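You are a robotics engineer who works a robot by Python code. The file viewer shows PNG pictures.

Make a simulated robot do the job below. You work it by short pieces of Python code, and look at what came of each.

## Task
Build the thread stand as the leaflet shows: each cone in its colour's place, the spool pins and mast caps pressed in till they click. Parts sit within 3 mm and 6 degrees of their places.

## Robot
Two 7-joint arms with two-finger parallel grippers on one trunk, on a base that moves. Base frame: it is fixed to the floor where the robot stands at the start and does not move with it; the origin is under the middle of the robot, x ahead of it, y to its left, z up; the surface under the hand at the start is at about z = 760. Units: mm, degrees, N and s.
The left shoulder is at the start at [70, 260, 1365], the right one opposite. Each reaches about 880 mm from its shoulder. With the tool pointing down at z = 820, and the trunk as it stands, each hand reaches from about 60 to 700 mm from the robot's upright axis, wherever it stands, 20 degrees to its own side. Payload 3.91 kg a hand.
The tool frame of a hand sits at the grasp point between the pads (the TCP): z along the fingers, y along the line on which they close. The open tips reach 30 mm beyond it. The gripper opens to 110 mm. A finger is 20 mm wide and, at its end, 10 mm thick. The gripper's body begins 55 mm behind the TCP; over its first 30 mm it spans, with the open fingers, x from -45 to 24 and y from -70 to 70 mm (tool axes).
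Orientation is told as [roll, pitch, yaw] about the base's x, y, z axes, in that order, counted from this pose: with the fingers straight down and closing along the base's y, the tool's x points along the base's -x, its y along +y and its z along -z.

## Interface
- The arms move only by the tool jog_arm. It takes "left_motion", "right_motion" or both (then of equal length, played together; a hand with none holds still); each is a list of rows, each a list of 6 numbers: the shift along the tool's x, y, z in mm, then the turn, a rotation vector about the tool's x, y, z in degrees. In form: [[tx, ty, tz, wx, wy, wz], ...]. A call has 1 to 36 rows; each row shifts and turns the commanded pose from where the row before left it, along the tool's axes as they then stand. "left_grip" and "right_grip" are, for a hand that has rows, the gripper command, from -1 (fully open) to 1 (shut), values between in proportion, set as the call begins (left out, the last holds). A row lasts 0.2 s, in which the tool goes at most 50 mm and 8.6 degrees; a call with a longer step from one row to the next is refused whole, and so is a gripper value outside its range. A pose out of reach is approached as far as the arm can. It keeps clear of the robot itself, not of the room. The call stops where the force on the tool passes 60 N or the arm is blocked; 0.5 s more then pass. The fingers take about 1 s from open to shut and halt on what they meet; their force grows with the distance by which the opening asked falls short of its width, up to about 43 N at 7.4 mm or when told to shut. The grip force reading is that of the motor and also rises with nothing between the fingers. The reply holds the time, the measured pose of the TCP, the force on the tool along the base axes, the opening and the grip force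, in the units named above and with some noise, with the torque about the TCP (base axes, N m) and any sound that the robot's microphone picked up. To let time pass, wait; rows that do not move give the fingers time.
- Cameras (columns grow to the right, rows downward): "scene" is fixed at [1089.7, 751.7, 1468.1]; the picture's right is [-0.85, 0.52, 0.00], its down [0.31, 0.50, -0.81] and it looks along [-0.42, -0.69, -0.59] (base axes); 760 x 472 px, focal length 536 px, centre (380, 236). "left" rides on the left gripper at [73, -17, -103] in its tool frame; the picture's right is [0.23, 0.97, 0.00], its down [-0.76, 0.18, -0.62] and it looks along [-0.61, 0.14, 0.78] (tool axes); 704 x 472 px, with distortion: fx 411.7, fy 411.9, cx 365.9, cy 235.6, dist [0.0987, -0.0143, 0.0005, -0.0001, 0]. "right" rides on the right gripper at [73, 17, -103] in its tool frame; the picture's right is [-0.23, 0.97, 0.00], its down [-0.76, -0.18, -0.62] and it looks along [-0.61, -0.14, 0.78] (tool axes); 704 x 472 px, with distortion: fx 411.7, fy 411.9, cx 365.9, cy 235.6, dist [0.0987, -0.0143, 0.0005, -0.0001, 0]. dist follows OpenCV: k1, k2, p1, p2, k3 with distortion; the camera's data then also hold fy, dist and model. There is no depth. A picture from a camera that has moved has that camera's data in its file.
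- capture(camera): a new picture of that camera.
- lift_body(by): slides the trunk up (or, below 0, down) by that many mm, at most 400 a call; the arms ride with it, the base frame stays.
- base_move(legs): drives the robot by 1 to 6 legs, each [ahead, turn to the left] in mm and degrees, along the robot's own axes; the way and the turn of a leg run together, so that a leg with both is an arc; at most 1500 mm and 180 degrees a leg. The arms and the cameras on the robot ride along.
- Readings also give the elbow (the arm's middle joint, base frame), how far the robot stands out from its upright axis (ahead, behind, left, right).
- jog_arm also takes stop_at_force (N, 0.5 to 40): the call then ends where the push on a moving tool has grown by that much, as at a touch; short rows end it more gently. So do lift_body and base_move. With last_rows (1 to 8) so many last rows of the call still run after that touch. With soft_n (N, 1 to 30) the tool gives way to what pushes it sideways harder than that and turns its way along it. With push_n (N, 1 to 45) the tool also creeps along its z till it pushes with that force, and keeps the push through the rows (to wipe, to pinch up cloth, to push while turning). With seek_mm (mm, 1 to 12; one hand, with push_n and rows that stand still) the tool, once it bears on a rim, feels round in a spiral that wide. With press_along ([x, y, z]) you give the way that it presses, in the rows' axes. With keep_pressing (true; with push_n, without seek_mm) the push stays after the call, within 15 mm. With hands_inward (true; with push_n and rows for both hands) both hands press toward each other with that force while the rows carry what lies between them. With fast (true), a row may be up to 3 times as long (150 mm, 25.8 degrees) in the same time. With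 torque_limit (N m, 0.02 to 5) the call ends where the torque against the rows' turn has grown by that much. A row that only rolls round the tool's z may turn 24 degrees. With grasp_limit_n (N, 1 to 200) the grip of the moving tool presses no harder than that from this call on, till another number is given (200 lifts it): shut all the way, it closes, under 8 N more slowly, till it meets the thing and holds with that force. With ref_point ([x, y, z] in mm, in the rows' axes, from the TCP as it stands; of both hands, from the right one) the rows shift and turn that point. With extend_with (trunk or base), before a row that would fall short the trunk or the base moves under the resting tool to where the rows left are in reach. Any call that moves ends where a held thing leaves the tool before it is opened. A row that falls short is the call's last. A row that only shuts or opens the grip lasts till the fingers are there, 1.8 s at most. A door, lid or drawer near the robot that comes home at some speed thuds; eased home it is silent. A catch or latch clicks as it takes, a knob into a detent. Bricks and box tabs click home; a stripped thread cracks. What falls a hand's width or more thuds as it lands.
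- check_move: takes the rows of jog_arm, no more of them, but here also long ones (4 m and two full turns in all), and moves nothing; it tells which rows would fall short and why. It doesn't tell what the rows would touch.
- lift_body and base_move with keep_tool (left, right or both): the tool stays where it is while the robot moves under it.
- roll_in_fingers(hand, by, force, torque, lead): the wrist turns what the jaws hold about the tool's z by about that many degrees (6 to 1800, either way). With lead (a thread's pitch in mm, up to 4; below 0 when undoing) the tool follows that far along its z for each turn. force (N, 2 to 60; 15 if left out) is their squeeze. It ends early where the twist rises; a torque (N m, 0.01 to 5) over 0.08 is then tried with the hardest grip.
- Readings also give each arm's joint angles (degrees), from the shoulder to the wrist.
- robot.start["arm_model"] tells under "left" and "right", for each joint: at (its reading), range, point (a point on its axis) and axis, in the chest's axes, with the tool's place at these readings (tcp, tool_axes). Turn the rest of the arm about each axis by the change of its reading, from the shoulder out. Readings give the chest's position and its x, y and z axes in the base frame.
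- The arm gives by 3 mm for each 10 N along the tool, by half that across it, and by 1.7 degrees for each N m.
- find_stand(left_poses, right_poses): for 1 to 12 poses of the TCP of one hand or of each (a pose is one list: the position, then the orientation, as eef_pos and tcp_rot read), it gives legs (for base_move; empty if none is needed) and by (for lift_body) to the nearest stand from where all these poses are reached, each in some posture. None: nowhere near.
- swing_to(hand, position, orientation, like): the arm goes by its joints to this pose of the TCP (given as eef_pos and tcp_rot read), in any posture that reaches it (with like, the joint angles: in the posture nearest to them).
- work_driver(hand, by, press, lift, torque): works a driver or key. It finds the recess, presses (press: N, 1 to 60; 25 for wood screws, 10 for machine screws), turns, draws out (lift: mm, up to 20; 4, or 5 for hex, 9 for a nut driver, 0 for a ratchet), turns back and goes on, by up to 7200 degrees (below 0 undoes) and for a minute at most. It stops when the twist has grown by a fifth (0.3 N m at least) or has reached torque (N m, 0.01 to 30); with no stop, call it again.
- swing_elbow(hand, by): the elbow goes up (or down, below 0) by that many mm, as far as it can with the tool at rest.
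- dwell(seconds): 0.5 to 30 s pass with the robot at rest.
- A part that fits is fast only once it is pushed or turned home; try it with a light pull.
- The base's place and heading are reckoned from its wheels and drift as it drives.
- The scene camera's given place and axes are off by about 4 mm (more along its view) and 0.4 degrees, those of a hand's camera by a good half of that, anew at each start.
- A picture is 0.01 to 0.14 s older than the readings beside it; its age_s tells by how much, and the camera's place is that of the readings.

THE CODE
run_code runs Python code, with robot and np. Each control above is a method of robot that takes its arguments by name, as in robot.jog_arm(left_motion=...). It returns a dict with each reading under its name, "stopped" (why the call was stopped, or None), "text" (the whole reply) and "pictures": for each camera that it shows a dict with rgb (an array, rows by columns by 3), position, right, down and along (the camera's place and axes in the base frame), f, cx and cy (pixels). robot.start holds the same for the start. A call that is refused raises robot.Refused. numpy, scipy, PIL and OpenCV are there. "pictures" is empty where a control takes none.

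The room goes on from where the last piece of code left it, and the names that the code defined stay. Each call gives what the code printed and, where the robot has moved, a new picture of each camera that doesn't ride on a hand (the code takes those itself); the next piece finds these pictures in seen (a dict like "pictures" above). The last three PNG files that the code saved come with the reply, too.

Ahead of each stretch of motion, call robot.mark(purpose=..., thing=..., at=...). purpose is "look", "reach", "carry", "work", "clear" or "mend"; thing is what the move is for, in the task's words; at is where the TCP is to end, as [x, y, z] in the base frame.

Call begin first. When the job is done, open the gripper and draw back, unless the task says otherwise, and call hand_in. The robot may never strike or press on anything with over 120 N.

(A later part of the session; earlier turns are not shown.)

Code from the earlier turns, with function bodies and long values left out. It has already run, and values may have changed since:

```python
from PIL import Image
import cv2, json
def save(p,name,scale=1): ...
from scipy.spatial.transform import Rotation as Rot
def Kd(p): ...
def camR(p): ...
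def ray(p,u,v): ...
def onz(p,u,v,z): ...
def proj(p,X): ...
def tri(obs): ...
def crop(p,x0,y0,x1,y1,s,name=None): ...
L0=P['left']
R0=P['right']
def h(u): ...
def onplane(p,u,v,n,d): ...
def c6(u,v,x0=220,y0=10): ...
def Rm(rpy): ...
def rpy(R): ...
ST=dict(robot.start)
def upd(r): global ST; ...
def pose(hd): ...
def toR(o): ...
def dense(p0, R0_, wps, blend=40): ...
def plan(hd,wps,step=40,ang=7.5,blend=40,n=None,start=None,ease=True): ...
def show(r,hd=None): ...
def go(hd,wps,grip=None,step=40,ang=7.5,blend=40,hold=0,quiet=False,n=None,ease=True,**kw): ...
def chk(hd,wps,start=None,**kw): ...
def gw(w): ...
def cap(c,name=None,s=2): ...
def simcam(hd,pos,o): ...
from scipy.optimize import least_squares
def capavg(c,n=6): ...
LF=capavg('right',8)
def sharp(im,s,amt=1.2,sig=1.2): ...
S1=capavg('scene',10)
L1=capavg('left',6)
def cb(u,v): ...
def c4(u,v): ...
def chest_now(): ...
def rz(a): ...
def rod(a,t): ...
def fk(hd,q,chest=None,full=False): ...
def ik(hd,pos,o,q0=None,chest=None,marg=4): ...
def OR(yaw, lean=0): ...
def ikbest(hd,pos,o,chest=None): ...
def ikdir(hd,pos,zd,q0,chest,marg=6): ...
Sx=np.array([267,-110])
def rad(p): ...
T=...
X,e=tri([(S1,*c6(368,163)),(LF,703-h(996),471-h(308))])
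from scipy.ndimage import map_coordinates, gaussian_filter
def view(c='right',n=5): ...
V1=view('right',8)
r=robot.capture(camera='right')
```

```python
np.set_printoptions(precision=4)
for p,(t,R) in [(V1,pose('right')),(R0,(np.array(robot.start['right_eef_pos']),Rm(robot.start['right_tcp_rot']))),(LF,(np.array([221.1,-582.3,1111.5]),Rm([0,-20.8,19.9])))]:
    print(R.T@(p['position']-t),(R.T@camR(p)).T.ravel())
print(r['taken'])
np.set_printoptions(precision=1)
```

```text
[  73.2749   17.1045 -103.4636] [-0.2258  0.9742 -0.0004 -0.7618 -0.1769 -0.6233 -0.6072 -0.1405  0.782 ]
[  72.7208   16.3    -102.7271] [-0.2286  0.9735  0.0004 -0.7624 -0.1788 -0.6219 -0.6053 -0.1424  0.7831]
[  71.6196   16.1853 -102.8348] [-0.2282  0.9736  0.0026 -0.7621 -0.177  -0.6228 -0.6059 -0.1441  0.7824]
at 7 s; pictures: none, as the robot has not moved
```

```python
p=cap('right');print(p['position']-V1['position'])
def basis(n):
    n=np.array(n,float);n/=np.linalg.norm(n);a=np.cross(n,[0,1,0]) if abs(n[1])<.9 else np.cross(n,[1,0,0]);a/=np.linalg.norm(a);return a,np.cross(n,a),n
def chan(p,mode):
    I=p['rgb'].astype(float)
    if mode=='gray':return I.mean(2)
    if mode=='green':return I[...,1]-(I[...,0]+I[...,2])/2
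    if mode=='red':return I[...,0]
    if mode=='rb':return I[...,0]-I[...,2]
    if mode=='blue':return I[...,2]
    if mode=='g':return I[...,1]
DBG=[]
def fitc(p,C,r,mode='gray',sign=0,w=3.,n=(0,0,1),arc=None,fixr=False,uv=None,N=72,it=3,dbg=True):
    # fit a circle in the plane through C; sign=+1: brighter outside, -1: darker outside
    a,b,n=basis(n);C=np.array(C,float);d=n@C
    if uv is not None:C=onplane(p,uv[0],uv[1],n,d)
    I=gaussian_filter(chan(p,mode),.5);H,W=I.shape
    th=np.linspace(0,2*np.pi,N,endpoint=False)
    for k in range(it):
        ww=w if k==0 else min(w,2.)
        D=np.outer(np.cos(th),a)+np.outer(np.sin(th),b);U=proj(p,C+r*D);Tn=np.roll(U,-1,0)-np.roll(U,1,0)
        Nn=np.c_[Tn[:,1],-Tn[:,0]];Nn/=np.linalg.norm(Nn,axis=1)[:,None];Nn*=np.sign(np.sum(Nn*(U-U.mean(0)),1))[:,None]
        s=np.arange(-ww-.5,ww+.51,.1);Q=U[:,None]+s[None,:,None]*Nn[:,None]
        v=map_coordinates(I,[Q[...,1],Q[...,0]],order=3,mode='nearest');g=v[:,10:]-v[:,:-10];sg=s[5:-5]
        g=np.abs(g) if sign==0 else g*sign
        j=g.argmax(1);gm=g.max(1);ok=(j>0)&(j<len(sg)-1)&(gm>.25*np.percentile(gm,75))&(U[:,0]>2)&(U[:,0]<W-3)&(U[:,1]>2)&(U[:,1]<H-3)
        if arc is not None:
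            an=np.degrees(np.arctan2(Nn[:,1],Nn[:,0]));m=np.zeros(N,bool)
            for c0,hw in arc:m|=np.abs((an-c0+180)%360-180)<=hw
            ok&=m
        E=(U+sg[j][:,None]*Nn)[ok]
        if len(E)<6:return None
        X=np.array([onplane(p,u,v_,n,d) for u,v_ in E])-C;xy=np.c_[X@a,X@b]
        f=(lambda z:np.linalg.norm(xy-z[:2],axis=1)-r) if fixr else (lambda z:np.linalg.norm(xy-z[:2],axis=1)-z[2])
        so=least_squares(f,[0,0,r],loss='cauchy',f_scale=.3);C=C+so.x[0]*a+so.x[1]*b
        if not fixr:r=so.x[2]
    res=float(np.median(np.abs(so.fun)))
    if dbg:DBG.append((p,C,r,n,E))
    return dict(C=C,r=round(float(r),2),uv=proj(p,C),res=round(res,2),n=len(E))
def dbgim(name='dbg.png',sz=260,cols=6):
    T=[]
    for p,C,r,n,E in DBG:
        a,b,_=basis(n);th=np.linspace(0,2*np.pi,60);U=proj(p,C+r*(np.outer(np.cos(th),a)+np.outer(np.sin(th),b)))
        c=(U.max(0)+U.min(0))/2;hs=max((U.max(0)-U.min(0)).max()*.75,12);s=sz/2/hs
        M=np.array([[s,0,sz/2-s*c[0]],[0,s,sz/2-s*c[1]]]);t=cv2.warpAffine(p['rgb'],M,(sz,sz),flags=cv2.INTER_CUBIC)
        for u in U[::2]:cv2.circle(t,tuple(int(round(x)) for x in (u-c)*s+sz/2),1,(255,0,255),-1)
        for u in E:cv2.circle(t,tuple(int(round(x)) for x in (u-c)*s+sz/2),1,(0,255,0),-1)
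        T.append(t)
    cols=min(cols,len(T))
    while len(T)%cols:T.append(np.zeros_like(T[0]))
    Image.fromarray(np.vstack([np.hstack(T[i:i+cols]) for i in range(0,len(T),cols)])).save(name);DBG.clear()
S1['cam']='scene'
# name: (z, r, mode, sign)
FE={'red':(890,13,'g',1),'purple':(890,13,'g',1),'teal':(890,13,'red',1),'felt1':(775,11,'green',1),'felt2':(775,11,'green',1),'felt3':(775,11,'green',1),
'sR':(800,5.5,'gray',1),'sM':(800,5.5,'gray',1),'sL':(800,5.5,'gray',1),'mR':(840,6.5,'gray',1),'mL':(840,6.5,'gray',1),
'y1':(815,5.5,'red',1),'y2':(815,5.5,'red',1),'y3':(815,5.5,'red',1),'barL':(802,5,'blue',1),'barR':(802,5,'blue',1),'bar1':(802,2.5,'blue',1),'bar2':(802,2.5,'blue',1),'bar3':(802,2.5,'blue',1)}
suv={'red':(543,358),'purple':(551,432),'teal':(898,731),'felt1':(906,448),'felt2':(678,573),'felt3':(748,689),'sR':(1040,506),'sM':(1120,563),'sL':(1211,629),'mR':(993,437),'mL':(1303,651),'y1':(993,381),'y2':(1174,496),'y3':(1153,788),'barL':(848,562),'barR':(662,391),'bar1':(801,519),'bar2':(745,467),'bar3':(695,421)}
SO={}
for k,(u,v) in suv.items():
    z,r_,m,sg=FE[k]
    if k.startswith('felt'): f=fitc(S1,(0,0,z),35,'green',-1,uv=(h(u),h(v)),arc=[(-90,110)])
    else: f=fitc(S1,(0,0,z),r_,m,sg,w=2,uv=(h(u),h(v)))
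    SO[k]=f;print(k,f)
dbgim(cols=7,sz=200)
```

```text
[ 0.  0. -0.]
red {'C': array([ 765.9, -220.7,  890. ]), 'r': 11.72, 'uv': array([270.9, 178.3]), 'res': 0.22, 'n': 72}
purple {'C': array([813.4, -83.6, 890. ]), 'r': 11.97, 'uv': array([275.1, 215.3]), 'res': 0.23, 'n': 72}
teal {'C': array([753.1, 384.8, 890. ]), 'r': 12.05, 'uv': array([448.7, 365. ]), 'res': 0.07, 'n': 72}
felt1 {'C': array([429.2,  -9.3, 775. ]), 'r': 38.07, 'uv': array([452.5, 223.3]), 'res': 0.11, 'n': 42}
felt2 {'C': array([749.6,  43.9, 775. ]), 'r': 37.93, 'uv': array([338.2, 286.1]), 'res': 0.02, 'n': 42}
felt3 {'C': array([767.8, 207.2, 775. ]), 'r': 38.09, 'uv': array([373.6, 343.8]), 'res': 0.15, 'n': 43}
sR {'C': array([400.8, 171.3, 800. ]), 'r': 6.87, 'uv': array([519.6, 252.4]), 'res': 0.1, 'n': 72}
sM {'C': array([398.7, 276.1, 800. ]), 'r': 6.9, 'uv': array([559.3, 281.1]), 'res': 0.18, 'n': 72}
sL {'C': array([396.7, 381.5, 800. ]), 'r': 6.95, 'uv': array([605.3, 314.4]), 'res': 0.23, 'n': 72}
mR {'C': array([402.3,  93.9, 840. ]), 'r': 7.83, 'uv': array([495.9, 218. ]), 'res': 0.26, 'n': 72}
mL {'C': array([395.6, 458.7, 840. ]), 'r': 8.06, 'uv': array([650.7, 325.1]), 'res': 0.2, 'n': 72}
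y1 {'C': array([295.8, -20.6, 815. ]), 'r': 5.84, 'uv': array([496.2, 189.8]), 'res': 0.28, 'n': 72}
y2 {'C': array([291.4, 243.2, 815. ]), 'r': 5.77, 'uv': array([586.5, 247.7]), 'res': 0.19, 'n': 72}
y3 {'C': array([582.1, 478. , 815. ]), 'r': 6.0, 'uv': array([576.3, 393.4]), 'res': 0.13, 'n': 72}
barL {'C': array([618.6, 141.8, 802. ]), 'r': 5.15, 'uv': array([423.3, 280.6]), 'res': 0.2, 'n': 72}
barR {'C': array([ 626.1, -222.5,  802. ]), 'r': 5.35, 'uv': array([330.9, 194.8]), 'res': 0.23, 'n': 72}
bar1 {'C': array([620.3,  65. , 802. ]), 'r': 2.74, 'uv': array([400.2, 259.2]), 'res': 0.2, 'n': 72}
bar2 {'C': array([622.4, -40. , 802. ]), 'r': 2.91, 'uv': array([372.1, 233.1]), 'res': 0.04, 'n': 72}
bar3 {'C': array([ 624.8, -145.6,  802. ]), 'r': 3.18, 'uv': array([347.1, 210. ]), 'res': 0.12, 'n': 72}
at 7 s; pictures: dbg.png
```

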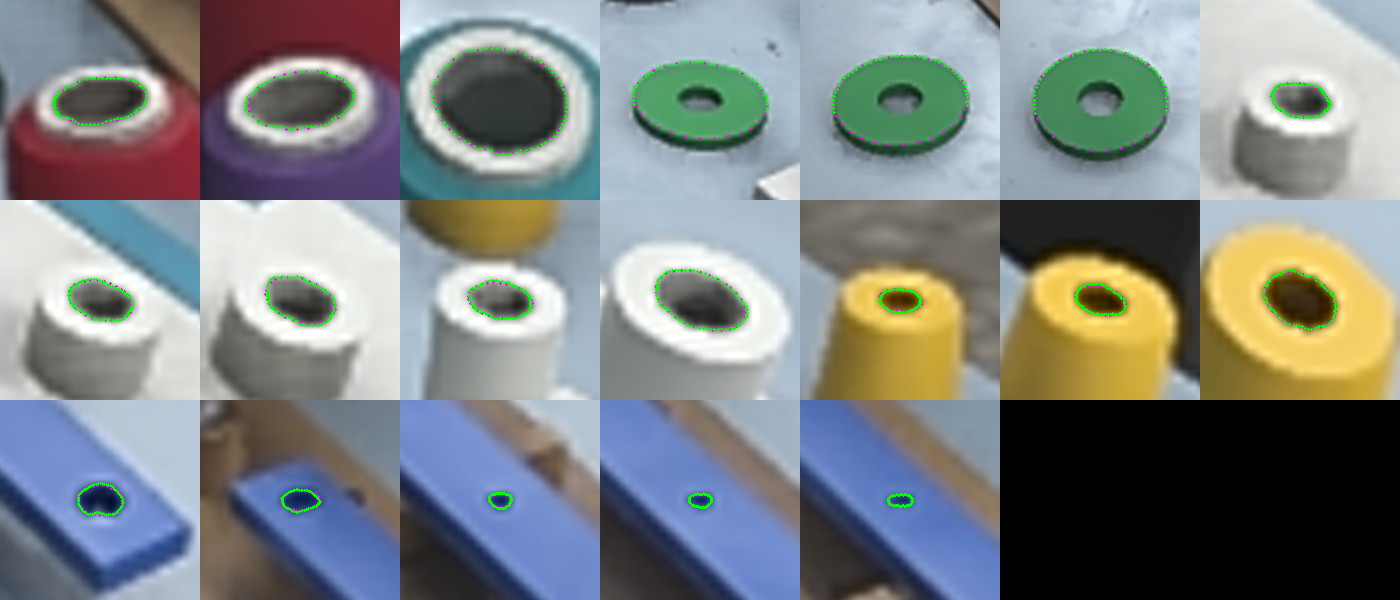

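```python
VIEWS={};OBS=[];PT={}
CAL={'scene':np.zeros(6),'right':np.zeros(6),'left':np.zeros(6),'pre':np.zeros(3)};VN={}
def rv(v): return Rot.from_rotvec(np.asarray(v),degrees=True).as_matrix()
def corr(p,cal=None,vn=None):
    cal=CAL if cal is None else cal
    R=camR(p) if '_R' not in p else p['_R'];c=cal[p['cam']];t=np.array(p['position'])+R@c[:3];R=R@rv(c[3:])
    if vn is None and p.get('name') in VN: vn=VN[p['name']]
    if vn is not None: t=t+vn[:3];R=rv(vn[3:])@R
    if p.get('pre'):
        Z=rz(cal['pre'][2]);t=Z@t+[cal['pre'][0],cal['pre'][1],0];R=Z@R
    q={k:v for k,v in p.items() if k!='_R'};q['position']=t;q['right'],q['down'],q['along']=R.T;return q
def addview(name,p,cam,pre=False):
    p['cam']=cam;p['pre']=pre;p['name']=name;p['_R']=camR(p);VIEWS[name]=p;return p
def addobs(vn,k,uv,sd=.3):
    global OBS
    OBS=[o for o in OBS if not(o[0]==vn and o[1]==k)];p=VIEWS[vn];K,d=Kd(p)
    x=cv2.undistortPointsIter(np.array([[uv]],float),K,d,None,None,(3,50,1e-10))[0,0]
    OBS.append((vn,k,x,sd))
ZP={}
def BA(pr=True):
    ks=sorted({o[1] for o in OBS});vs=[v for v in VIEWS if VIEWS[v]['cam']!='scene'];ki={k:i for i,k in enumerate(ks)}
    x0=np.concatenate([CAL['scene'],CAL['right'],CAL['left'],CAL['pre']]+[VN.get(v,np.zeros(6)) for v in vs]+[PT[k] for k in ks]);nv=21+6*len(vs)
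    pri=np.array([4,4,5,.4,.4,.4]+[2.2,2.2,2.8,.25,.25,.25]*2+[5,5,.7]+[.5,.5,.5,.07,.07,.07]*len(vs))
    by={v:[o for o in OBS if o[0]==v] for v in VIEWS};P0=np.array([PT[k] for k in ks])
    by={v:(np.array([ki[o[1]] for o in b]),np.array([o[2] for o in b]),np.array([o[3] for o in b])) for v,b in by.items() if b}
    def parts(x): return {'scene':x[:6],'right':x[6:12],'left':x[12:18],'pre':x[18:21]},{v:x[21+6*i:27+6*i] for i,v in enumerate(vs)},x[nv:].reshape(-1,3)
    def f(x):
        cal,vn,X=parts(x);r=[]
        for v,(ii,xy,sd) in by.items():
            q=corr(VIEWS[v],cal,vn.get(v,np.zeros(6)));Xc=(X[ii]-q['position'])@np.array([q['right'],q['down'],q['along']]).T
            r.append(((Xc[:,:2]/Xc[:,2:]-xy)*q['f']/sd[:,None]).ravel())
        r.append(x[:nv]/pri);r.append((X[:,2]-P0[:,2])/30)
        for grp,z,sd in ZP.values():
            zz=np.array([X[ki[k],2] for k in grp if k in ki])
            if len(zz): r.append((zz-(zz.mean() if z is None else z))/sd)
        return np.concatenate(r)
    s=least_squares(f,x0,loss='soft_l1',f_scale=2,x_scale='jac',max_nfev=30);cal,vn,X=parts(s.x)
    CAL.update(cal);VN.update(vn)
    for k in ks:PT[k]=X[ki[k]].copy()
    cov=np.linalg.pinv(s.jac.T@s.jac);sd=np.sqrt(np.diag(cov));global PSD;PSD={k:sd[nv+3*i:nv+3*i+3] for k,i in ki.items()}
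    if pr:
        with np.printoptions(precision=2):
            print('scene',CAL['scene'],'pre',CAL['pre'],'\nright',CAL['right'],'sd',sd[6:12])
        i=0
        for v,(ii,xy,sd_) in by.items():
            e=np.linalg.norm(s.fun[i:i+2*len(ii)].reshape(-1,2),axis=1)*sd_;i+=2*len(ii)
            print(v,'rms px %.2f'%np.sqrt((e**2).mean()),[(ks[a],round(float(b),1)) for a,b,c in zip(ii,e,sd_) if b>3*c],end=' | ')
        print()
addview('S1',S1,'scene');addview('V1',V1,'right');addview('L1',L1,'left',True);addview('R0',R0,'right',True)
for k,f in SO.items(): PT[k]=f['C'];addobs('S1',k,f['uv'],.25)
RAD={k:f['r'] for k,f in SO.items()}
def meas(vn,k,uv=None,sd=.3,w=None,**kw):
    q=corr(VIEWS[vn]);z,r_,m,sg=FE[k];r_=RAD.get(k,r_)
    if k.startswith('felt'):
        # the top edge is the outline on the side away from the camera
        C=PT[k] if uv is None else onz(q,*uv,PT[k][2]);dd=proj(q,C+[0,0,3])-proj(q,C);m,sg='green',-1;kw.setdefault('arc',[(np.degrees(np.arctan2(dd[1],dd[0])),100)])
    f=fitc(q,PT[k],r_,m,sg,w=w or 3,uv=uv,**kw)
    if f is None: print(k,'no fit');return
    addobs(vn,k,f['uv'],sd);return f
for k,(u,v) in {'red':(316,81),'purple':(508,330),'felt2':(727,248),'felt3':(818,377),'teal':(944,571),'barL':(977,270),'bar1':(930,198),'bar2':(848,65),'sR':(1383,122),'sM':(1385,235),'sL':(1387,318)}.items():meas('V1',k,(h(u),h(v)),w=2.5)
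for k,(u,v) in {'teal':(903,593),'felt3':(555,401),'y3':(1239,213),'barL':(410,96),'bar1':(194,43)}.items():meas('L1',k,(h(u),h(v)))
for k,(u,v) in {'barR':(932,216),'bar3':(1159,157)}.items():meas('R0',k,(h(u),h(v)))
dbgim(cols=6,sz=200)
ZP['felt']=(['felt1','felt2','felt3'],None,.2);ZP['s']=(['sR','sM','sL'],None,.1);ZP['m']=(['mR','mL'],None,.1);ZP['y']=(['y1','y2','y3'],None,.1);ZP['bar']=(['barL','barR','bar1','bar2','bar3'],None,.3);ZP['cone']=(['red','purple','teal'],None,.2)
BA()
for k in PT:print(k,PT[k],PSD[k])
```

```text
scene [ 4.61  0.76 -1.15 -0.34 -0.06 -0.25] pre [-0.79  2.87  0.45] 
right [-0.07 -0.73 -0.7   0.02 -0.25  0.26] sd [1.85 1.65 2.07 0.14 0.18 0.17]
S1 rms px 0.05 [] | V1 rms px 0.08 [] | L1 rms px 0.03 [] | R0 rms px 0.01 [] | 
red [ 769.8 -203.7  889.7] [2.3 2.1 2. ]
purple [815.8 -69.6 889.7] [2.4 2.1 2. ]
teal [752.7 392.5 889.7] [2.6 2.7 2. ]
felt1 [430.3  -1.8 771. ] [2.9 2.7 2.3]
felt2 [749.8  51.9 771. ] [2.4 2.2 2.3]
felt3 [766.8 214.  771. ] [2.5 2.3 2.3]
sR [403.3 180.  799.3] [2.3 2.3 2.4]
sM [400.4 283.8 799.3] [2.4 2.6 2.4]
sL [397.4 388.3 799.3] [2.6 2.8 2.4]
mR [406.8 104.3 840. ] [23.2 22.3 21.2]
mL [396.3 465.2 840. ] [23.6 10.4 21.2]
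y1 [299.4 -11.7 812.6] [3.3 3.  2.2]
y2 [292.  249.6 812.6] [3.4 2.9 2.2]
y3 [580.  484.1 812.6] [2.7 2.9 2.2]
barL [617.1 147.3 796.7] [2.3 2.2 2.2]
barR [ 627.4 -214.5  796.6] [2.3 2.4 2.2]
bar1 [619.4  70.9 796.7] [2.2 2.1 2.2]
bar2 [622.5 -33.2 796.7] [2.1 2.  2.2]
bar3 [ 625.6 -138.2  796.7] [2.2 2.2 2.2]
at 7 s; pictures: dbg.png
```

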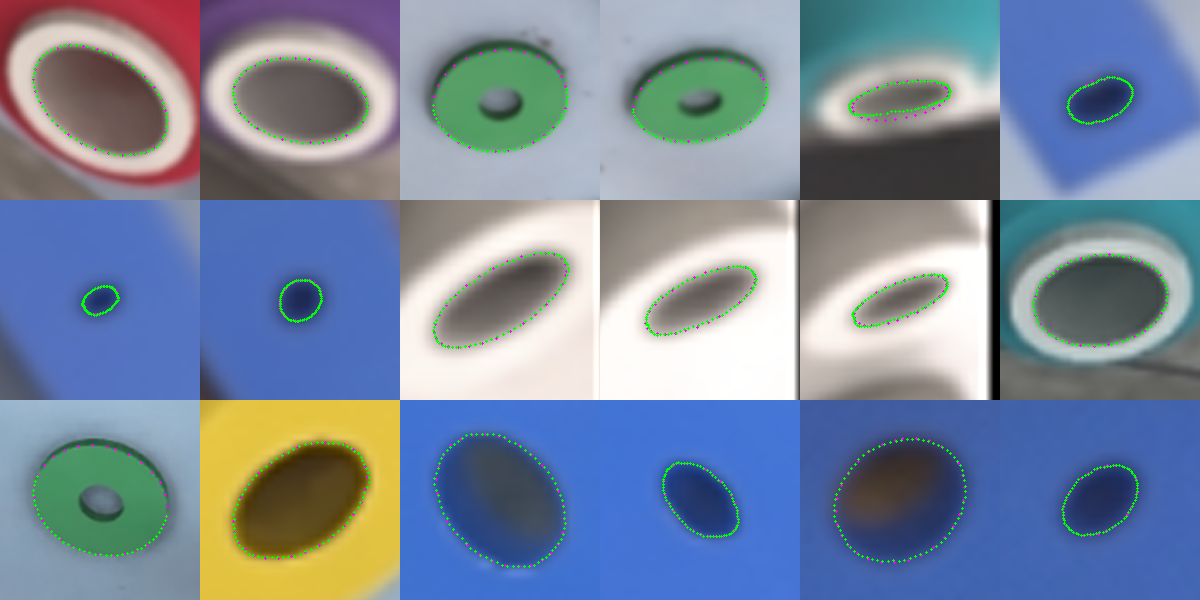

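```python
T0=np.array([72.6,16.8,-103.0]);M0=camR(dict(right=[-.2276,.9738,0],down=[-.7622,-.178,-.6224],along=[-.606,-.1417,.7828]))
def toolcam(p=None):
    q=dict(V1 if p is None else p);q.pop('_R',None);q['name']=None;q['pre']=False;q['position']=T0;q['right'],q['down'],q['along']=M0.T;return corr(q)
def campose(p):
    R=camR(p)@M0.T;return np.array(p['position'])-R@T0,R
tc=toolcam()
im=crop(V1,170,90,600,260,3);a=np.array(im)
for X in [(10,55,30),(-10,55,30),(10,-55,30),(-10,-55,30),(10,55,0),(10,-55,0),(-10,55,0),(-10,-55,0),(0,0,0),(0,0,30)]:
    u=proj(tc,X);print(X,u*2);cv2.circle(a,(int((u[0]-170+.5)*3),int((u[1]-90+.5)*3)),2,(255,0,0),-1)
Image.fromarray(a).save('a.png')
Sc=corr(S1);Rc=corr(R0)
print('pin1',tri([(Sc,*c6(570,815)),(Rc,h(759),h(405))]),'pin2',tri([(Sc,*c6(501,758)),(Rc,h(568),h(445))]))
print('collar1',tri([(Sc,*c6(586,1045)),(Rc,h(753),h(260))]),'collar2',tri([(Sc,*c6(518,982)),(Rc,h(606),h(297))]),'collar3',tri([(Sc,*c6(454,928)),(Rc,h(467),h(329))]))
print(tri([(Sc,*c6(338,775)),(Rc,h(172),h(417))]),tri([(Sc,*c6(393,823)),(Rc,h(308),h(385))]))
S2=view('scene',10)
crop(S2,250,35,340,205,8,'b.png')
print(campose(V1)[0],pose('right')[0])
```

```text
(10, 55, 30) [1050.5  217.5]
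(-10, 55, 30) [1049.3  324.8]
(10, -55, 30) [431.8 355.3]
(-10, -55, 30) [478.6 440.9]
(10, 55, 0) [1116.8  303.1]
(10, -55, 0) [376.2 454.5]
(-10, 55, 0) [1109.7  421.6]
(-10, -55, 0) [435.4 545.6]
(0, 0, 0) [736.8 438.8]
(0, 0, 30) [736.1 341.9]
pin1 (array([ 628.7, -282.3,  895.2]), [0.6, 0.6]) pin2 (array([ 630.3, -341.6,  894.7]), [0.8, 0.8])
collar1 (array([ 630. , -282.2,  792.6]), [0.0, 0.0]) collar2 (array([ 632. , -342.5,  792.7]), [0.1, 0.1]) collar3 (array([ 634.2, -403.1,  790.4]), [0.0, 0.0])
(array([ 636. , -521.3,  813.3]), [0.0, 0.0]) (array([ 633.8, -462.7,  813.9]), [0.6, 0.6])
[ 610.9 -201.9 1111.2] [ 611.6 -201.4 1110.9]
at 7 s; pictures: a.png, b.png
```

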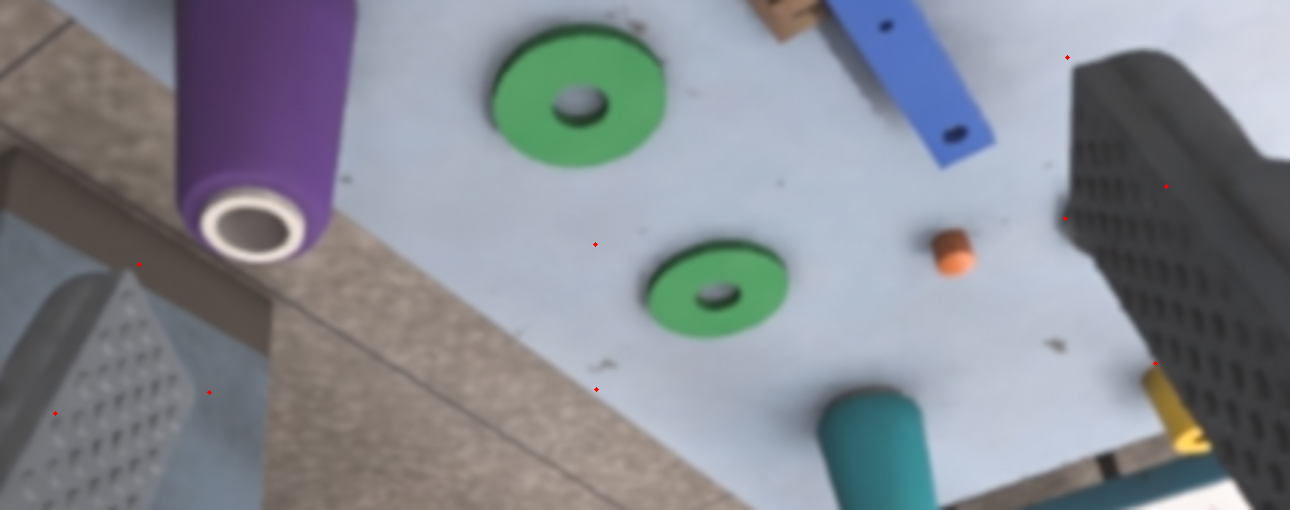

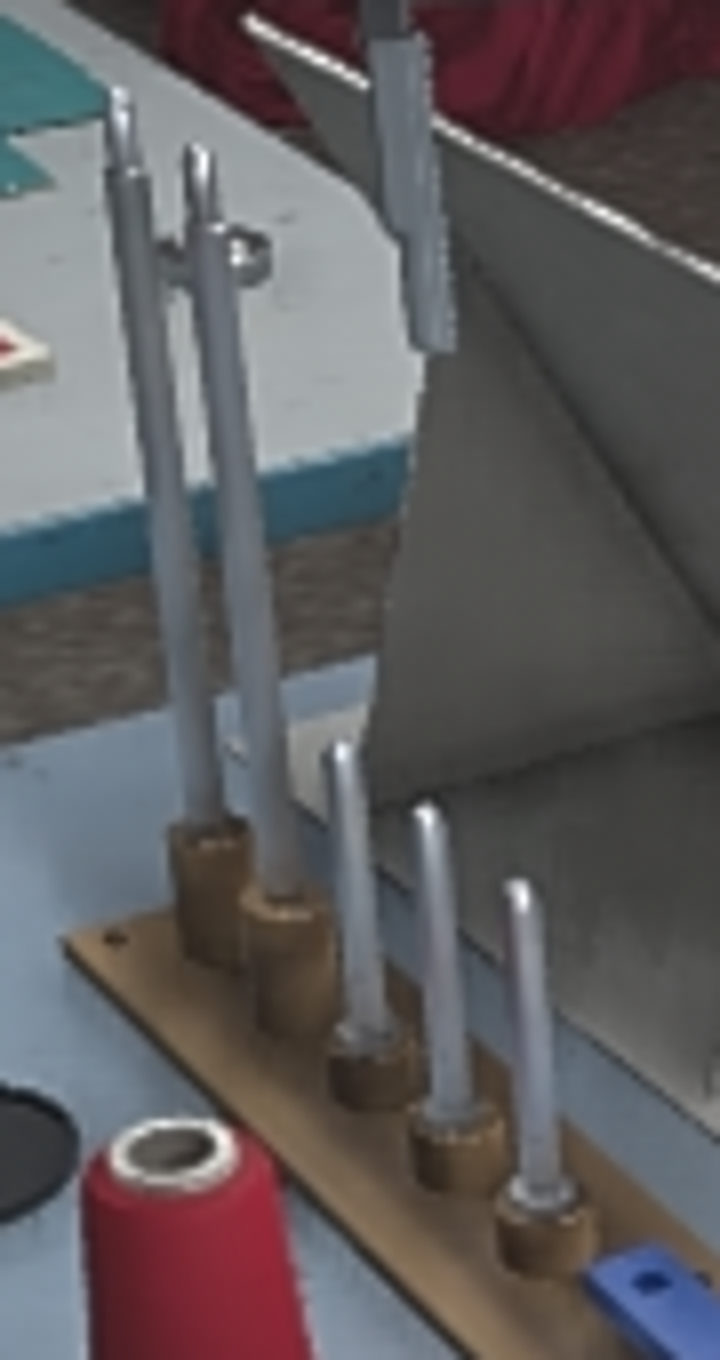

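```python
def est(hd='right'):
    return pose(hd)
def look(name,n=4,save_=True,s=2):
    p=view('right',n);addview(name,p,'right');t,R=campose(p);t2,R2=pose('right')
    # average the two noisy readings of the same pose
    tm=(t+t2)/2;Rmn=Rot.from_matrix(np.array([R,R2])).mean().as_matrix();p['tcp']=tm;p['R']=Rmn;p['dt']=t-t2
    p['position']=tm+Rmn@T0;Rc_=Rmn@M0;p['right'],p['down'],p['along']=Rc_.T;p['_R']=Rc_;p['width']=ST['right_width']
    if save_:save(p,'r.png',s)
    return p
tgt=(629,-282,950)
wp=[((626,-270,1030),OR(120,-4)),(tgt,OR(140))]
r=chk('right',wp)
robot.mark(purpose='reach',thing='spool pin',at=[629,-282,880])
go('right',wp,grip=gw(40),blend=60)
V=look('V2');print(V['dt'],ST['right_joint angles'],ST['right_elbow'])
```

```text
every row is in reach
right pos [632.0, -281.3, 949.1] rot [0.3, -0.1, 140.2] F [-0.1, 0.1, 1.1] M [-0.02, 0.03, -0.03] w 39.5 gf 0.0
 t 9.2 stopped None ["right joints allow a turn about the tool's z of: [180.0, -170.0]"]
[-0.5 -1.1  2. ] [76.4, 105.3, -116.3, 105.2, -51.1, -6.0, -4.1] [502.3, -406.2, 1364.3]
at 9 s; pictures: scene, r.png
```

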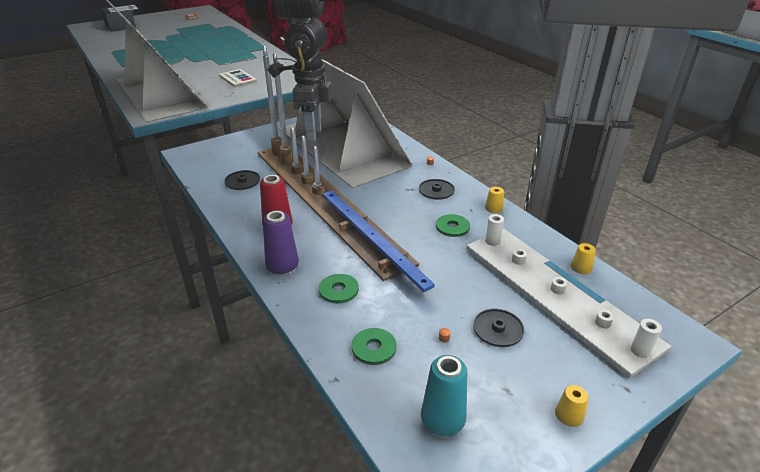

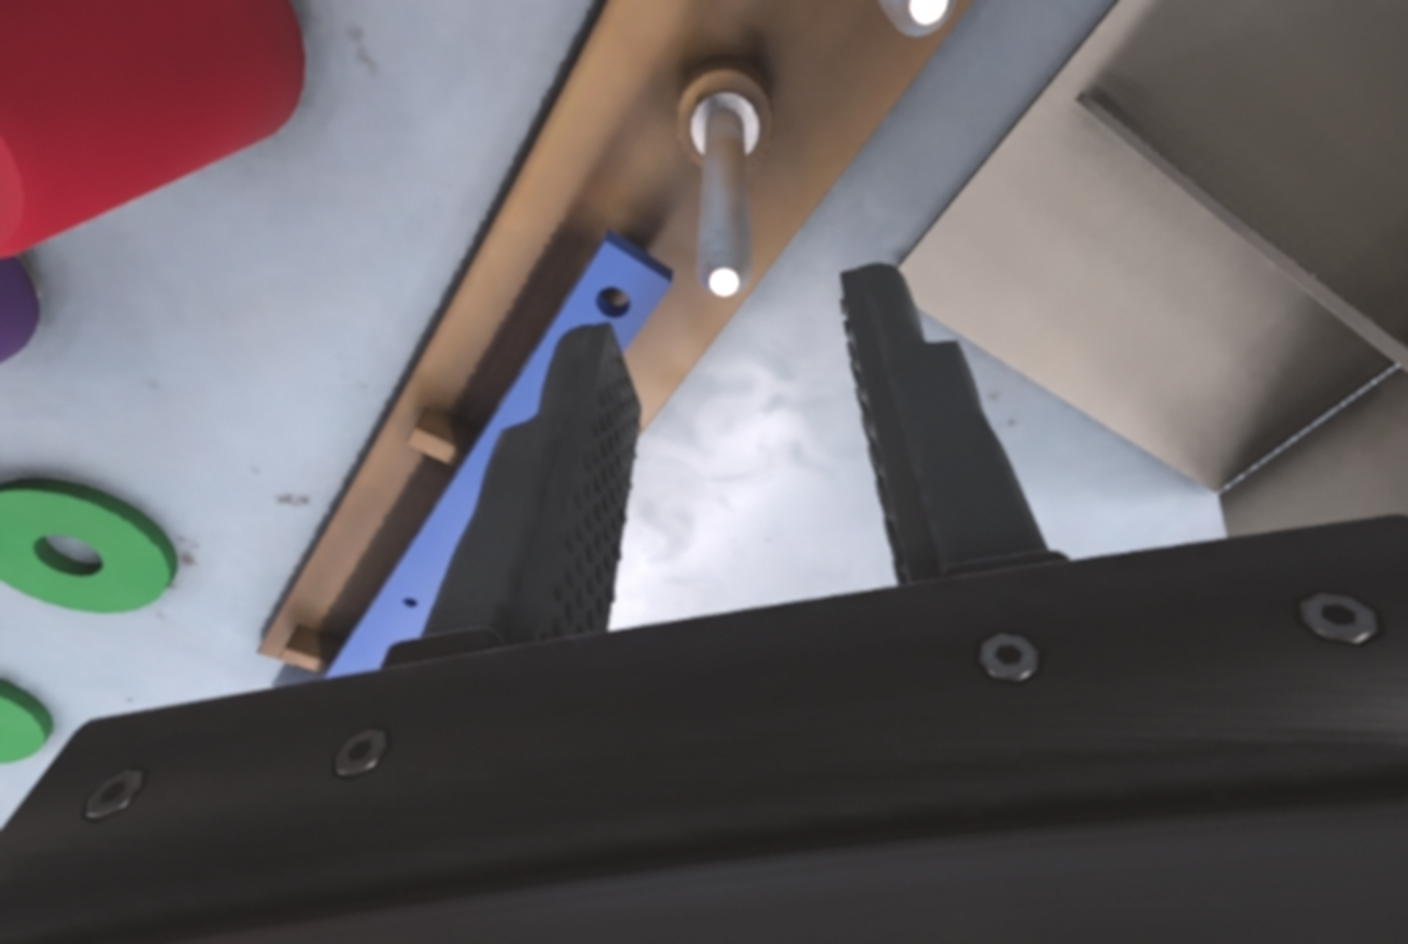

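```python
with np.printoptions(precision=2):
    print('cam now',campose(cap('right'))[0],'before',V['tcp']+V['dt']/2,'reading',pose('right')[0])
    for i in range(2):
        r=upd(robot.dwell(seconds=0.5));t,R=campose(cap('right'));print(r['right_eef_pos'],r['right_tcp_rot'],'cam',t,rpy(R),r['right_ft_force'],r['right_joint angles'])
```

```text
cam now [ 631.53 -282.43  951.05] before [ 631.53 -282.43  951.05] reading [ 632.  -281.3  949.1]
[632.0, -281.1, 949.5] [0.2, -0.1, 139.9] cam [ 630.89 -281.8   950.76] [  0.2   -0.1  139.84] [-0.2, 0.1, -0.4] [76.5, 105.4, -116.2, 105.3, -51.1, -6.1, -4.0]
[632.1, -281.1, 949.5] [0.2, -0.1, 139.9] cam [ 630.91 -281.77  950.87] [  0.2   -0.1  139.82] [-0.9, 0.9, -0.2] [76.5, 105.4, -116.2, 105.3, -51.1, -6.1, -4.0]
at 10 s; pictures: scene
```

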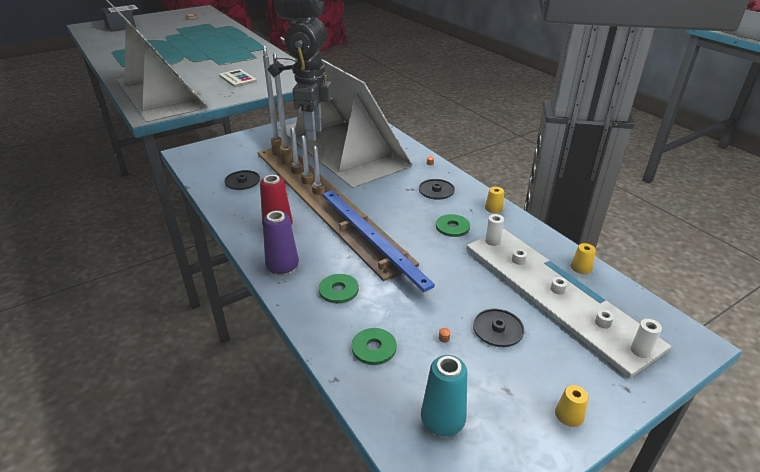

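```python
V=look('V2',save_=False);Vc=corr(V)
def c8(u,v): return (250+(u+.5)/8-.5,35+(v+.5)/8-.5)
meas('V2','barR');meas('V2','bar2') if False else None
print('bar2',proj(Vc,PT['bar2'])*2,'bar1',proj(Vc,PT['bar1'])*2,'bar3',proj(Vc,PT['bar3'])*2)
meas('V2','bar2',w=2);meas('V2','felt2')
f=fitc(Vc,(0,0,897),2.7,'gray',-1,uv=(h(724),h(282)));print('tip',f);PT['pin1']=f['C'];addobs('V2','pin1',f['uv']);addobs('S1','pin1',c8(517,884),.5);addobs('R0','pin1',(h(760),h(408)),.7)
f=fitc(Vc,(0,0,793),9,'blue',-1,uv=(h(725),h(126)),arc=[(-90,130)]);print('collar',f);PT['col1']=f['C'];addobs('V2','col1',f['uv'])
f=fitc(Rc,(0,0,793),9,'blue',-1,uv=(h(753),h(260)),arc=[(-90,130)]);print('collar',f);addobs('R0','col1',f['uv'],.4);addobs('S1','col1',c8(541,1192),.7)
dbgim();BA();print(PT['pin1'],PT['col1'],PSD['pin1'],VN['V2'],V['tcp'],V['dt'])
print('in tool',V['R'].T@(PT['pin1']-V['tcp']-VN['V2'][:3]),V['R'].T@(PT['col1']-V['tcp']-VN['V2'][:3]))
```

```text
bar2 [420.6 605.6] bar1 [338.6 723.3] bar3 [526.3 452. ]
tip {'C': array([ 633.8, -280.9,  897. ]), 'r': 3.06, 'uv': array([362.1, 140.1]), 'res': 0.0, 'n': 72}
collar {'C': array([ 633.3, -280. ,  793. ]), 'r': 10.07, 'uv': array([362.6,  63.9]), 'res': 0.06, 'n': 52}
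collar {'C': array([ 629.9, -282.1,  793. ]), 'r': 10.08, 'uv': array([376.3, 129.9]), 'res': 0.07, 'n': 52}
scene [ 6.89  1.03 -4.34 -0.46 -0.18 -0.23] pre [-0.47  4.18  0.58] 
right [ 0.27 -0.    0.91 -0.05 -0.21  0.09] sd [1.06 1.36 1.36 0.11 0.14 0.12]
S1 rms px 0.19 [] | V1 rms px 0.10 [] | L1 rms px 0.04 [] | R0 rms px 0.20 [] | V2 rms px 0.08 [] | 
[ 631.9 -279.2  894.8] [ 632.  -279.1  793.9] [1.  0.9 1.9] [-0.1 -0.   0.1  0.   0.   0. ] [ 631.5 -281.4  950.2] [-1.2 -0.7  1.4]
in tool [-1.  -2.3 55.5] [ -0.7  -2.8 156.4]
at 10 s; pictures: dbg.png
```

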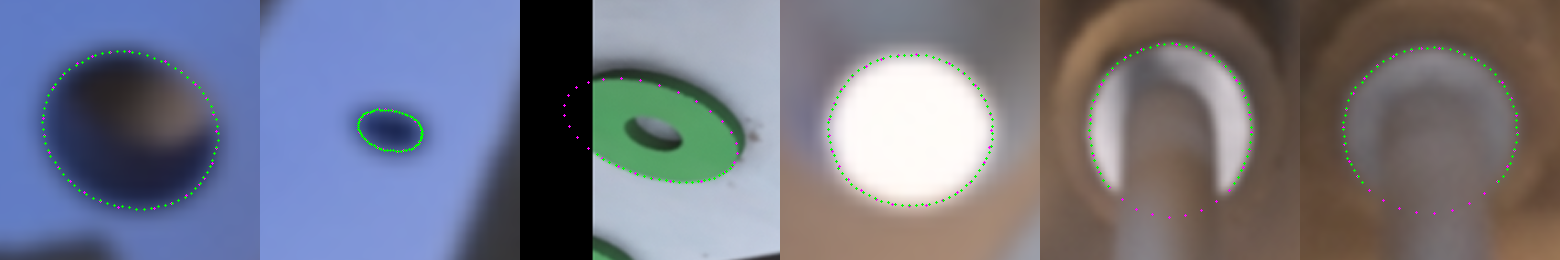

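```python
_pose0=lambda hd:(np.array(ST[hd+'_eef_pos'],float),Rm(ST[hd+'_tcp_rot']))
def pose(hd='right'):
    if hd!='right':return _pose0(hd)
    t2,R2=_pose0(hd);t,R=campose(robot.capture(camera='right')['pictures']['right'])
    return (t+t2)/2,Rot.from_matrix(np.array([R,R2])).mean().as_matrix()
def look(name,n=4,save_=True,s=2):
    p=view('right',n);addview(name,p,'right');t,R=campose(p);t2,R2=_pose0('right')
    tm=(t+t2)/2;Rmn=Rot.from_matrix(np.array([R,R2])).mean().as_matrix();p['tcp']=tm;p['R']=Rmn;p['dt']=t-t2
    p['position']=tm+Rmn@T0;Rc_=Rmn@M0;p['right'],p['down'],p['along']=Rc_.T;p['_R']=Rc_;p['width']=ST['right_width']
    if save_:save(p,'r.png',s)
    return p
def show(r,hd='right'):
    k=hd or 'right'
    ex=[l for l in r['text'].split('\n') if not l.startswith(('left_','right_','time','trunk travel','robot x','stands out','chest ','right joints allow','left joints allow'))]
    print('t',r['time'],r[k+'_eef_pos'],r[k+'_tcp_rot'],'F',r[k+'_ft_force'],'M',r[k+'_moment'],'w',r[k+'_width'],'gf',r[k+'_grasp_force'],'stop',r['stopped'],ex if ex else '')
def grip(g,n=1,**kw):
    r=upd(robot.jog_arm(right_motion=[[0.]*6]*n,right_grip=g,**kw));show(r);return r
def G(wps,**kw): return go('right',wps,**kw)
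def C(wps,**kw): return 'every row' in chk('right',wps,**kw)['text']
robot.mark(purpose='reach',thing='spool pin',at=[632,-279,880])
G([((631.9,-279.2,880),OR(140))],step=25,hold=1)
grip(1)
V=look('V3');print(V['tcp'],V['dt'])
```

```text
t 11.5 [630.2, -281.8, 880.3] [-0.2, 0.2, 140.3] F [0.4, 0.7, -0.1] M [0.02, 0.03, 0.03] w 39.5 gf 0.1 stop None 
t 12.2 [630.1, -281.2, 880.8] [-0.2, 0.2, 140.3] F [0.3, 0.1, 0.3] M [0.03, 0.0, 0.01] w 10.7 gf 43.0 stop None 
[ 631.1 -281.6  881.2] [ 1.9 -0.8  0.7]
at 12 s; pictures: scene, r.png
```

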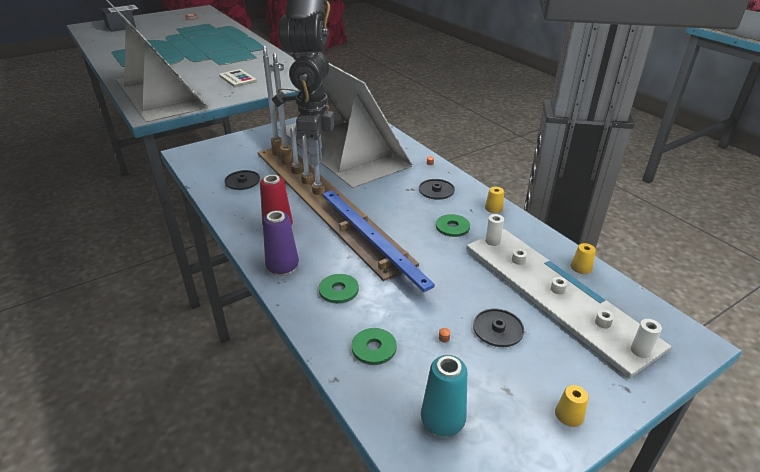

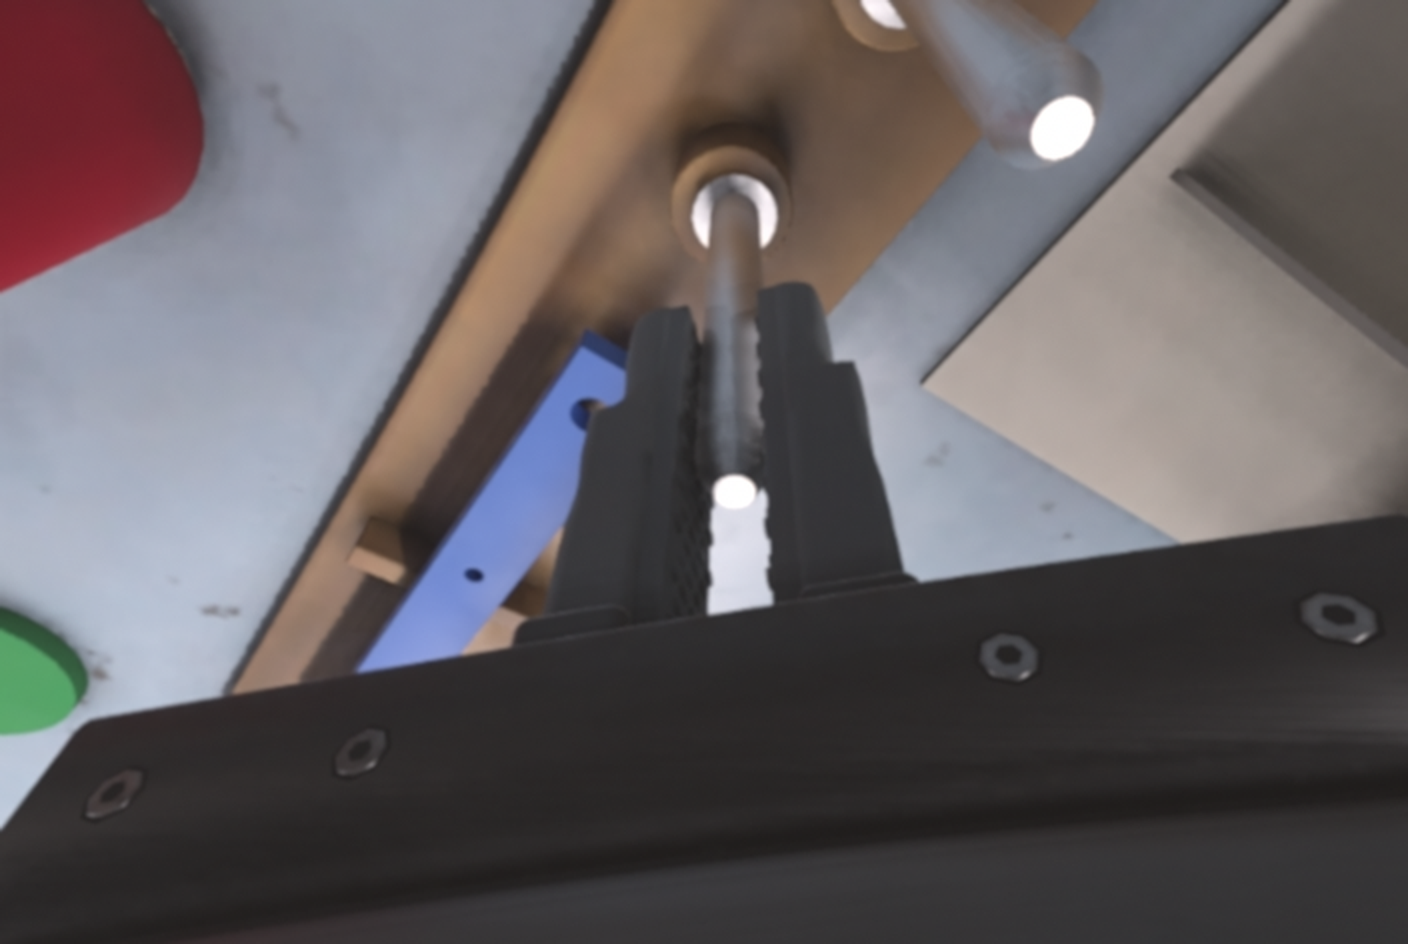

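```python
Vc=corr(V)
print({k:proj(Vc,PT[k])*2 for k in('bar2','bar3','barR')})
meas('V3','bar2',w=3)
f=fitc(Vc,(0,0,895),3,'gray',-1,uv=(h(1062),h(128)));print('tip2',f);PT['pin2']=f['C'];addobs('V3','pin2',f['uv']);addobs('S1','pin2',c8(427,807),.7);addobs('R0','pin2',(h(568),h(447)),.7)
ZP['pins']=(['pin1','pin2','pin3'],None,.1)
BA();print(PT['pin2'],PT['pin1'],VN['V3'])
def inhand(V,C,r,mode='gray',sign=-1,uv=None,n=(0,0,-1),**kw):
    tc=toolcam(V);return fitc(tc,C,r,mode,sign,uv=uv,n=n,**kw)
a=inhand(V,(0,0,-14),3,uv=(h(734),h(492)));b=inhand(V,(0,0,87),10,'blue',uv=(h(735),h(216)),arc=[(-90,130)])
print(a,b);dbgim()
```

```text
{'bar2': array([350.8, 736.4]), 'bar3': array([469.2, 576.1]), 'barR': array([586.4, 417. ])}
tip2 {'C': array([ 633.5, -339.5,  895. ]), 'r': 2.99, 'uv': array([530.4,  64. ]), 'res': 0.02, 'n': 72}
scene [ 6.47  1.07 -5.32 -0.49 -0.18 -0.21] pre [-0.2   5.28  0.52] 
right [-0.18  0.35  1.22 -0.05 -0.19  0.06] sd [1.03 1.34 1.33 0.1  0.13 0.12]
S1 rms px 0.22 [] | V1 rms px 0.10 [] | L1 rms px 0.04 [] | R0 rms px 0.44 [] | V2 rms px 0.12 [] | V3 rms px 0.16 [] | 
[ 633.1 -338.5  894.9] [ 632.5 -279.1  894.9] [-0.5  0.4 -0.1  0.   0.   0.1]
{'C': array([ -0.2,  -0.6, -14. ]), 'r': 3.05, 'uv': array([366.6, 245.5]), 'res': 0.03, 'n': 52} {'C': array([-1. , -0.7, 87. ]), 'r': 9.94, 'uv': array([366.9, 108.5]), 'res': 0.04, 'n': 51}
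at 12 s; pictures: dbg.png
```

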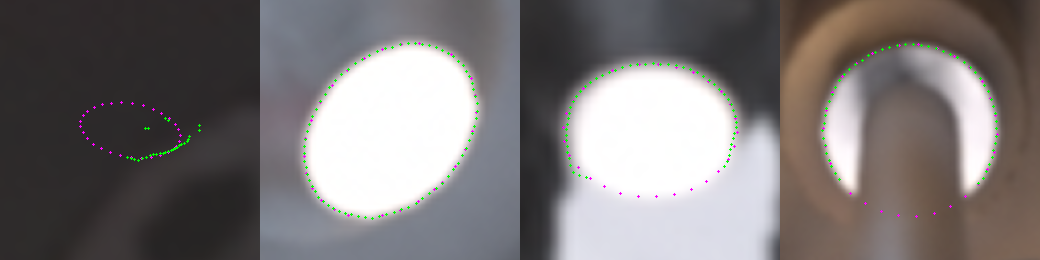

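```python
OBS=[o for o in OBS if not(o[0]=='V3' and o[1]=='bar2')];meas('V3','bar3');DBG.clear();BA()
def simv(pos,o):
    R=toR(o);q=dict(V1);q.pop('_R',None);q['name']=None;q['position']=np.array(pos)+R@T0;q['right'],q['down'],q['along']=(R@M0).T;return corr(q)
print({k:PT[k] for k in('sL','sM','sR','mL','mR')})
p0=pose()[0]
for yaw in (190,210,230):
    tgt=PT['sL']+[0,0,135];q=simv(tgt,OR(yaw));print(yaw,{k:proj(q,PT[k]).round().tolist() for k in('sL','sM','sR','mL','mR','y2')})
    wp=[(p0+[0,0,75],OR(140)),((560,100,965),OR(175)),(tgt,OR(yaw))]
    C(wp,blend=[30,150])
```

```text
scene [ 7.06  1.16 -4.97 -0.47 -0.2  -0.26] pre [-0.56  2.72  0.69] 
right [-0.1  -0.15  0.6  -0.02 -0.19  0.07] sd [1.02 1.32 1.32 0.1  0.13 0.12]
S1 rms px 0.21 [] | V1 rms px 0.10 [] | L1 rms px 0.04 [] | R0 rms px 0.27 [] | V2 rms px 0.09 [] | V3 rms px 0.05 [] | 
{'sL': array([397.3, 390.8, 797.1]), 'sM': array([400.6, 286. , 797.1]), 'sR': array([403.8, 181.9, 797.1]), 'mL': array([398.1, 468.7, 840. ]), 'mR': array([409.7, 108.3, 840. ])}
190 {'sL': [368.0, 74.0], 'sM': [565.0, 53.0], 'sR': [793.0, 23.0], 'mL': [205.0, 109.0], 'mR': [1115.0, 10.0], 'y2': [585.0, 227.0]}
every row is in reach
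210 {'sL': [368.0, 74.0], 'sM': [539.0, 119.0], 'sR': [698.0, 158.0], 'mL': [196.0, 48.0], 'mR': [885.0, 220.0], 'y2': [506.0, 274.0]}
every row is in reach
230 {'sL': [368.0, 74.0], 'sM': [500.0, 169.0], 'sR': [604.0, 241.0], 'mL': [211.0, -18.0], 'mR': [711.0, 326.0], 'y2': [429.0, 298.0]}
every row is in reach
at 12 s; pictures: scene
```

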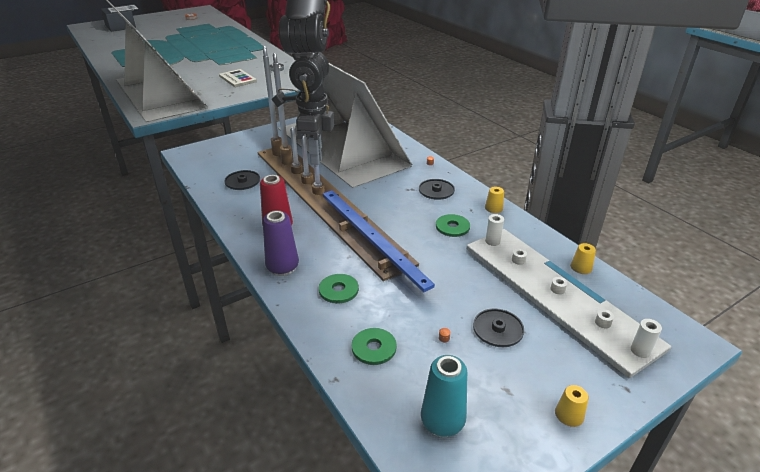

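```python
def G2(parts,grip=None,hold=0,**kw):
    # several stretches with their own pace, played as one call
    st=pose();rows=[]
    for wps,opt in parts:
        rows+=plan('right',wps,start=st,**opt)
        R=st[1]
        for w in wps:
            if len(w)>1 and w[1] is not None:R=toR(w[1])
        st=(np.array(wps[-1][0],float),R)
    rows+=[[0.]*6]*hold;assert len(rows)<=36,len(rows)
    c=robot.check_move(right_motion=rows)['text']
    if 'every row' not in c: raise RuntimeError(c)
    a={} if grip is None else {'right_grip':grip}
    r=upd(robot.jog_arm(right_motion=rows,**a,**kw));show(r);return r
tgt=PT['sL']+[0,0,135]
robot.mark(purpose='carry',thing='spool pin',at=[397,391,890])
G2([([(p0+[0,0,30],None)],dict(step=15,ease=False)),([(p0+[0,0,80],OR(140)),((560,100,965),OR(175)),(tgt,OR(205))],dict(blend=[35,150],step=45))],hold=2)
V=look('V4');print(V['tcp'],V['dt'],ST['right_joint angles'])
S3=view('scene',6);crop(S3,540,190,700,370,6,'a.png')
```

```text
t 17.3 [396.9, 392.9, 930.7] [0.1, -0.1, -155.0] F [-0.6, 0.5, -0.5] M [-0.02, 0.02, 0.02] w 10.7 gf 42.9 stop None 
[396.8 392.  930.1] [-0.2 -1.8 -1.1] [79.4, -0.5, -109.3, 69.2, -68.4, -3.2, 5.0]
at 17 s; pictures: scene, r.png, a.png
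```

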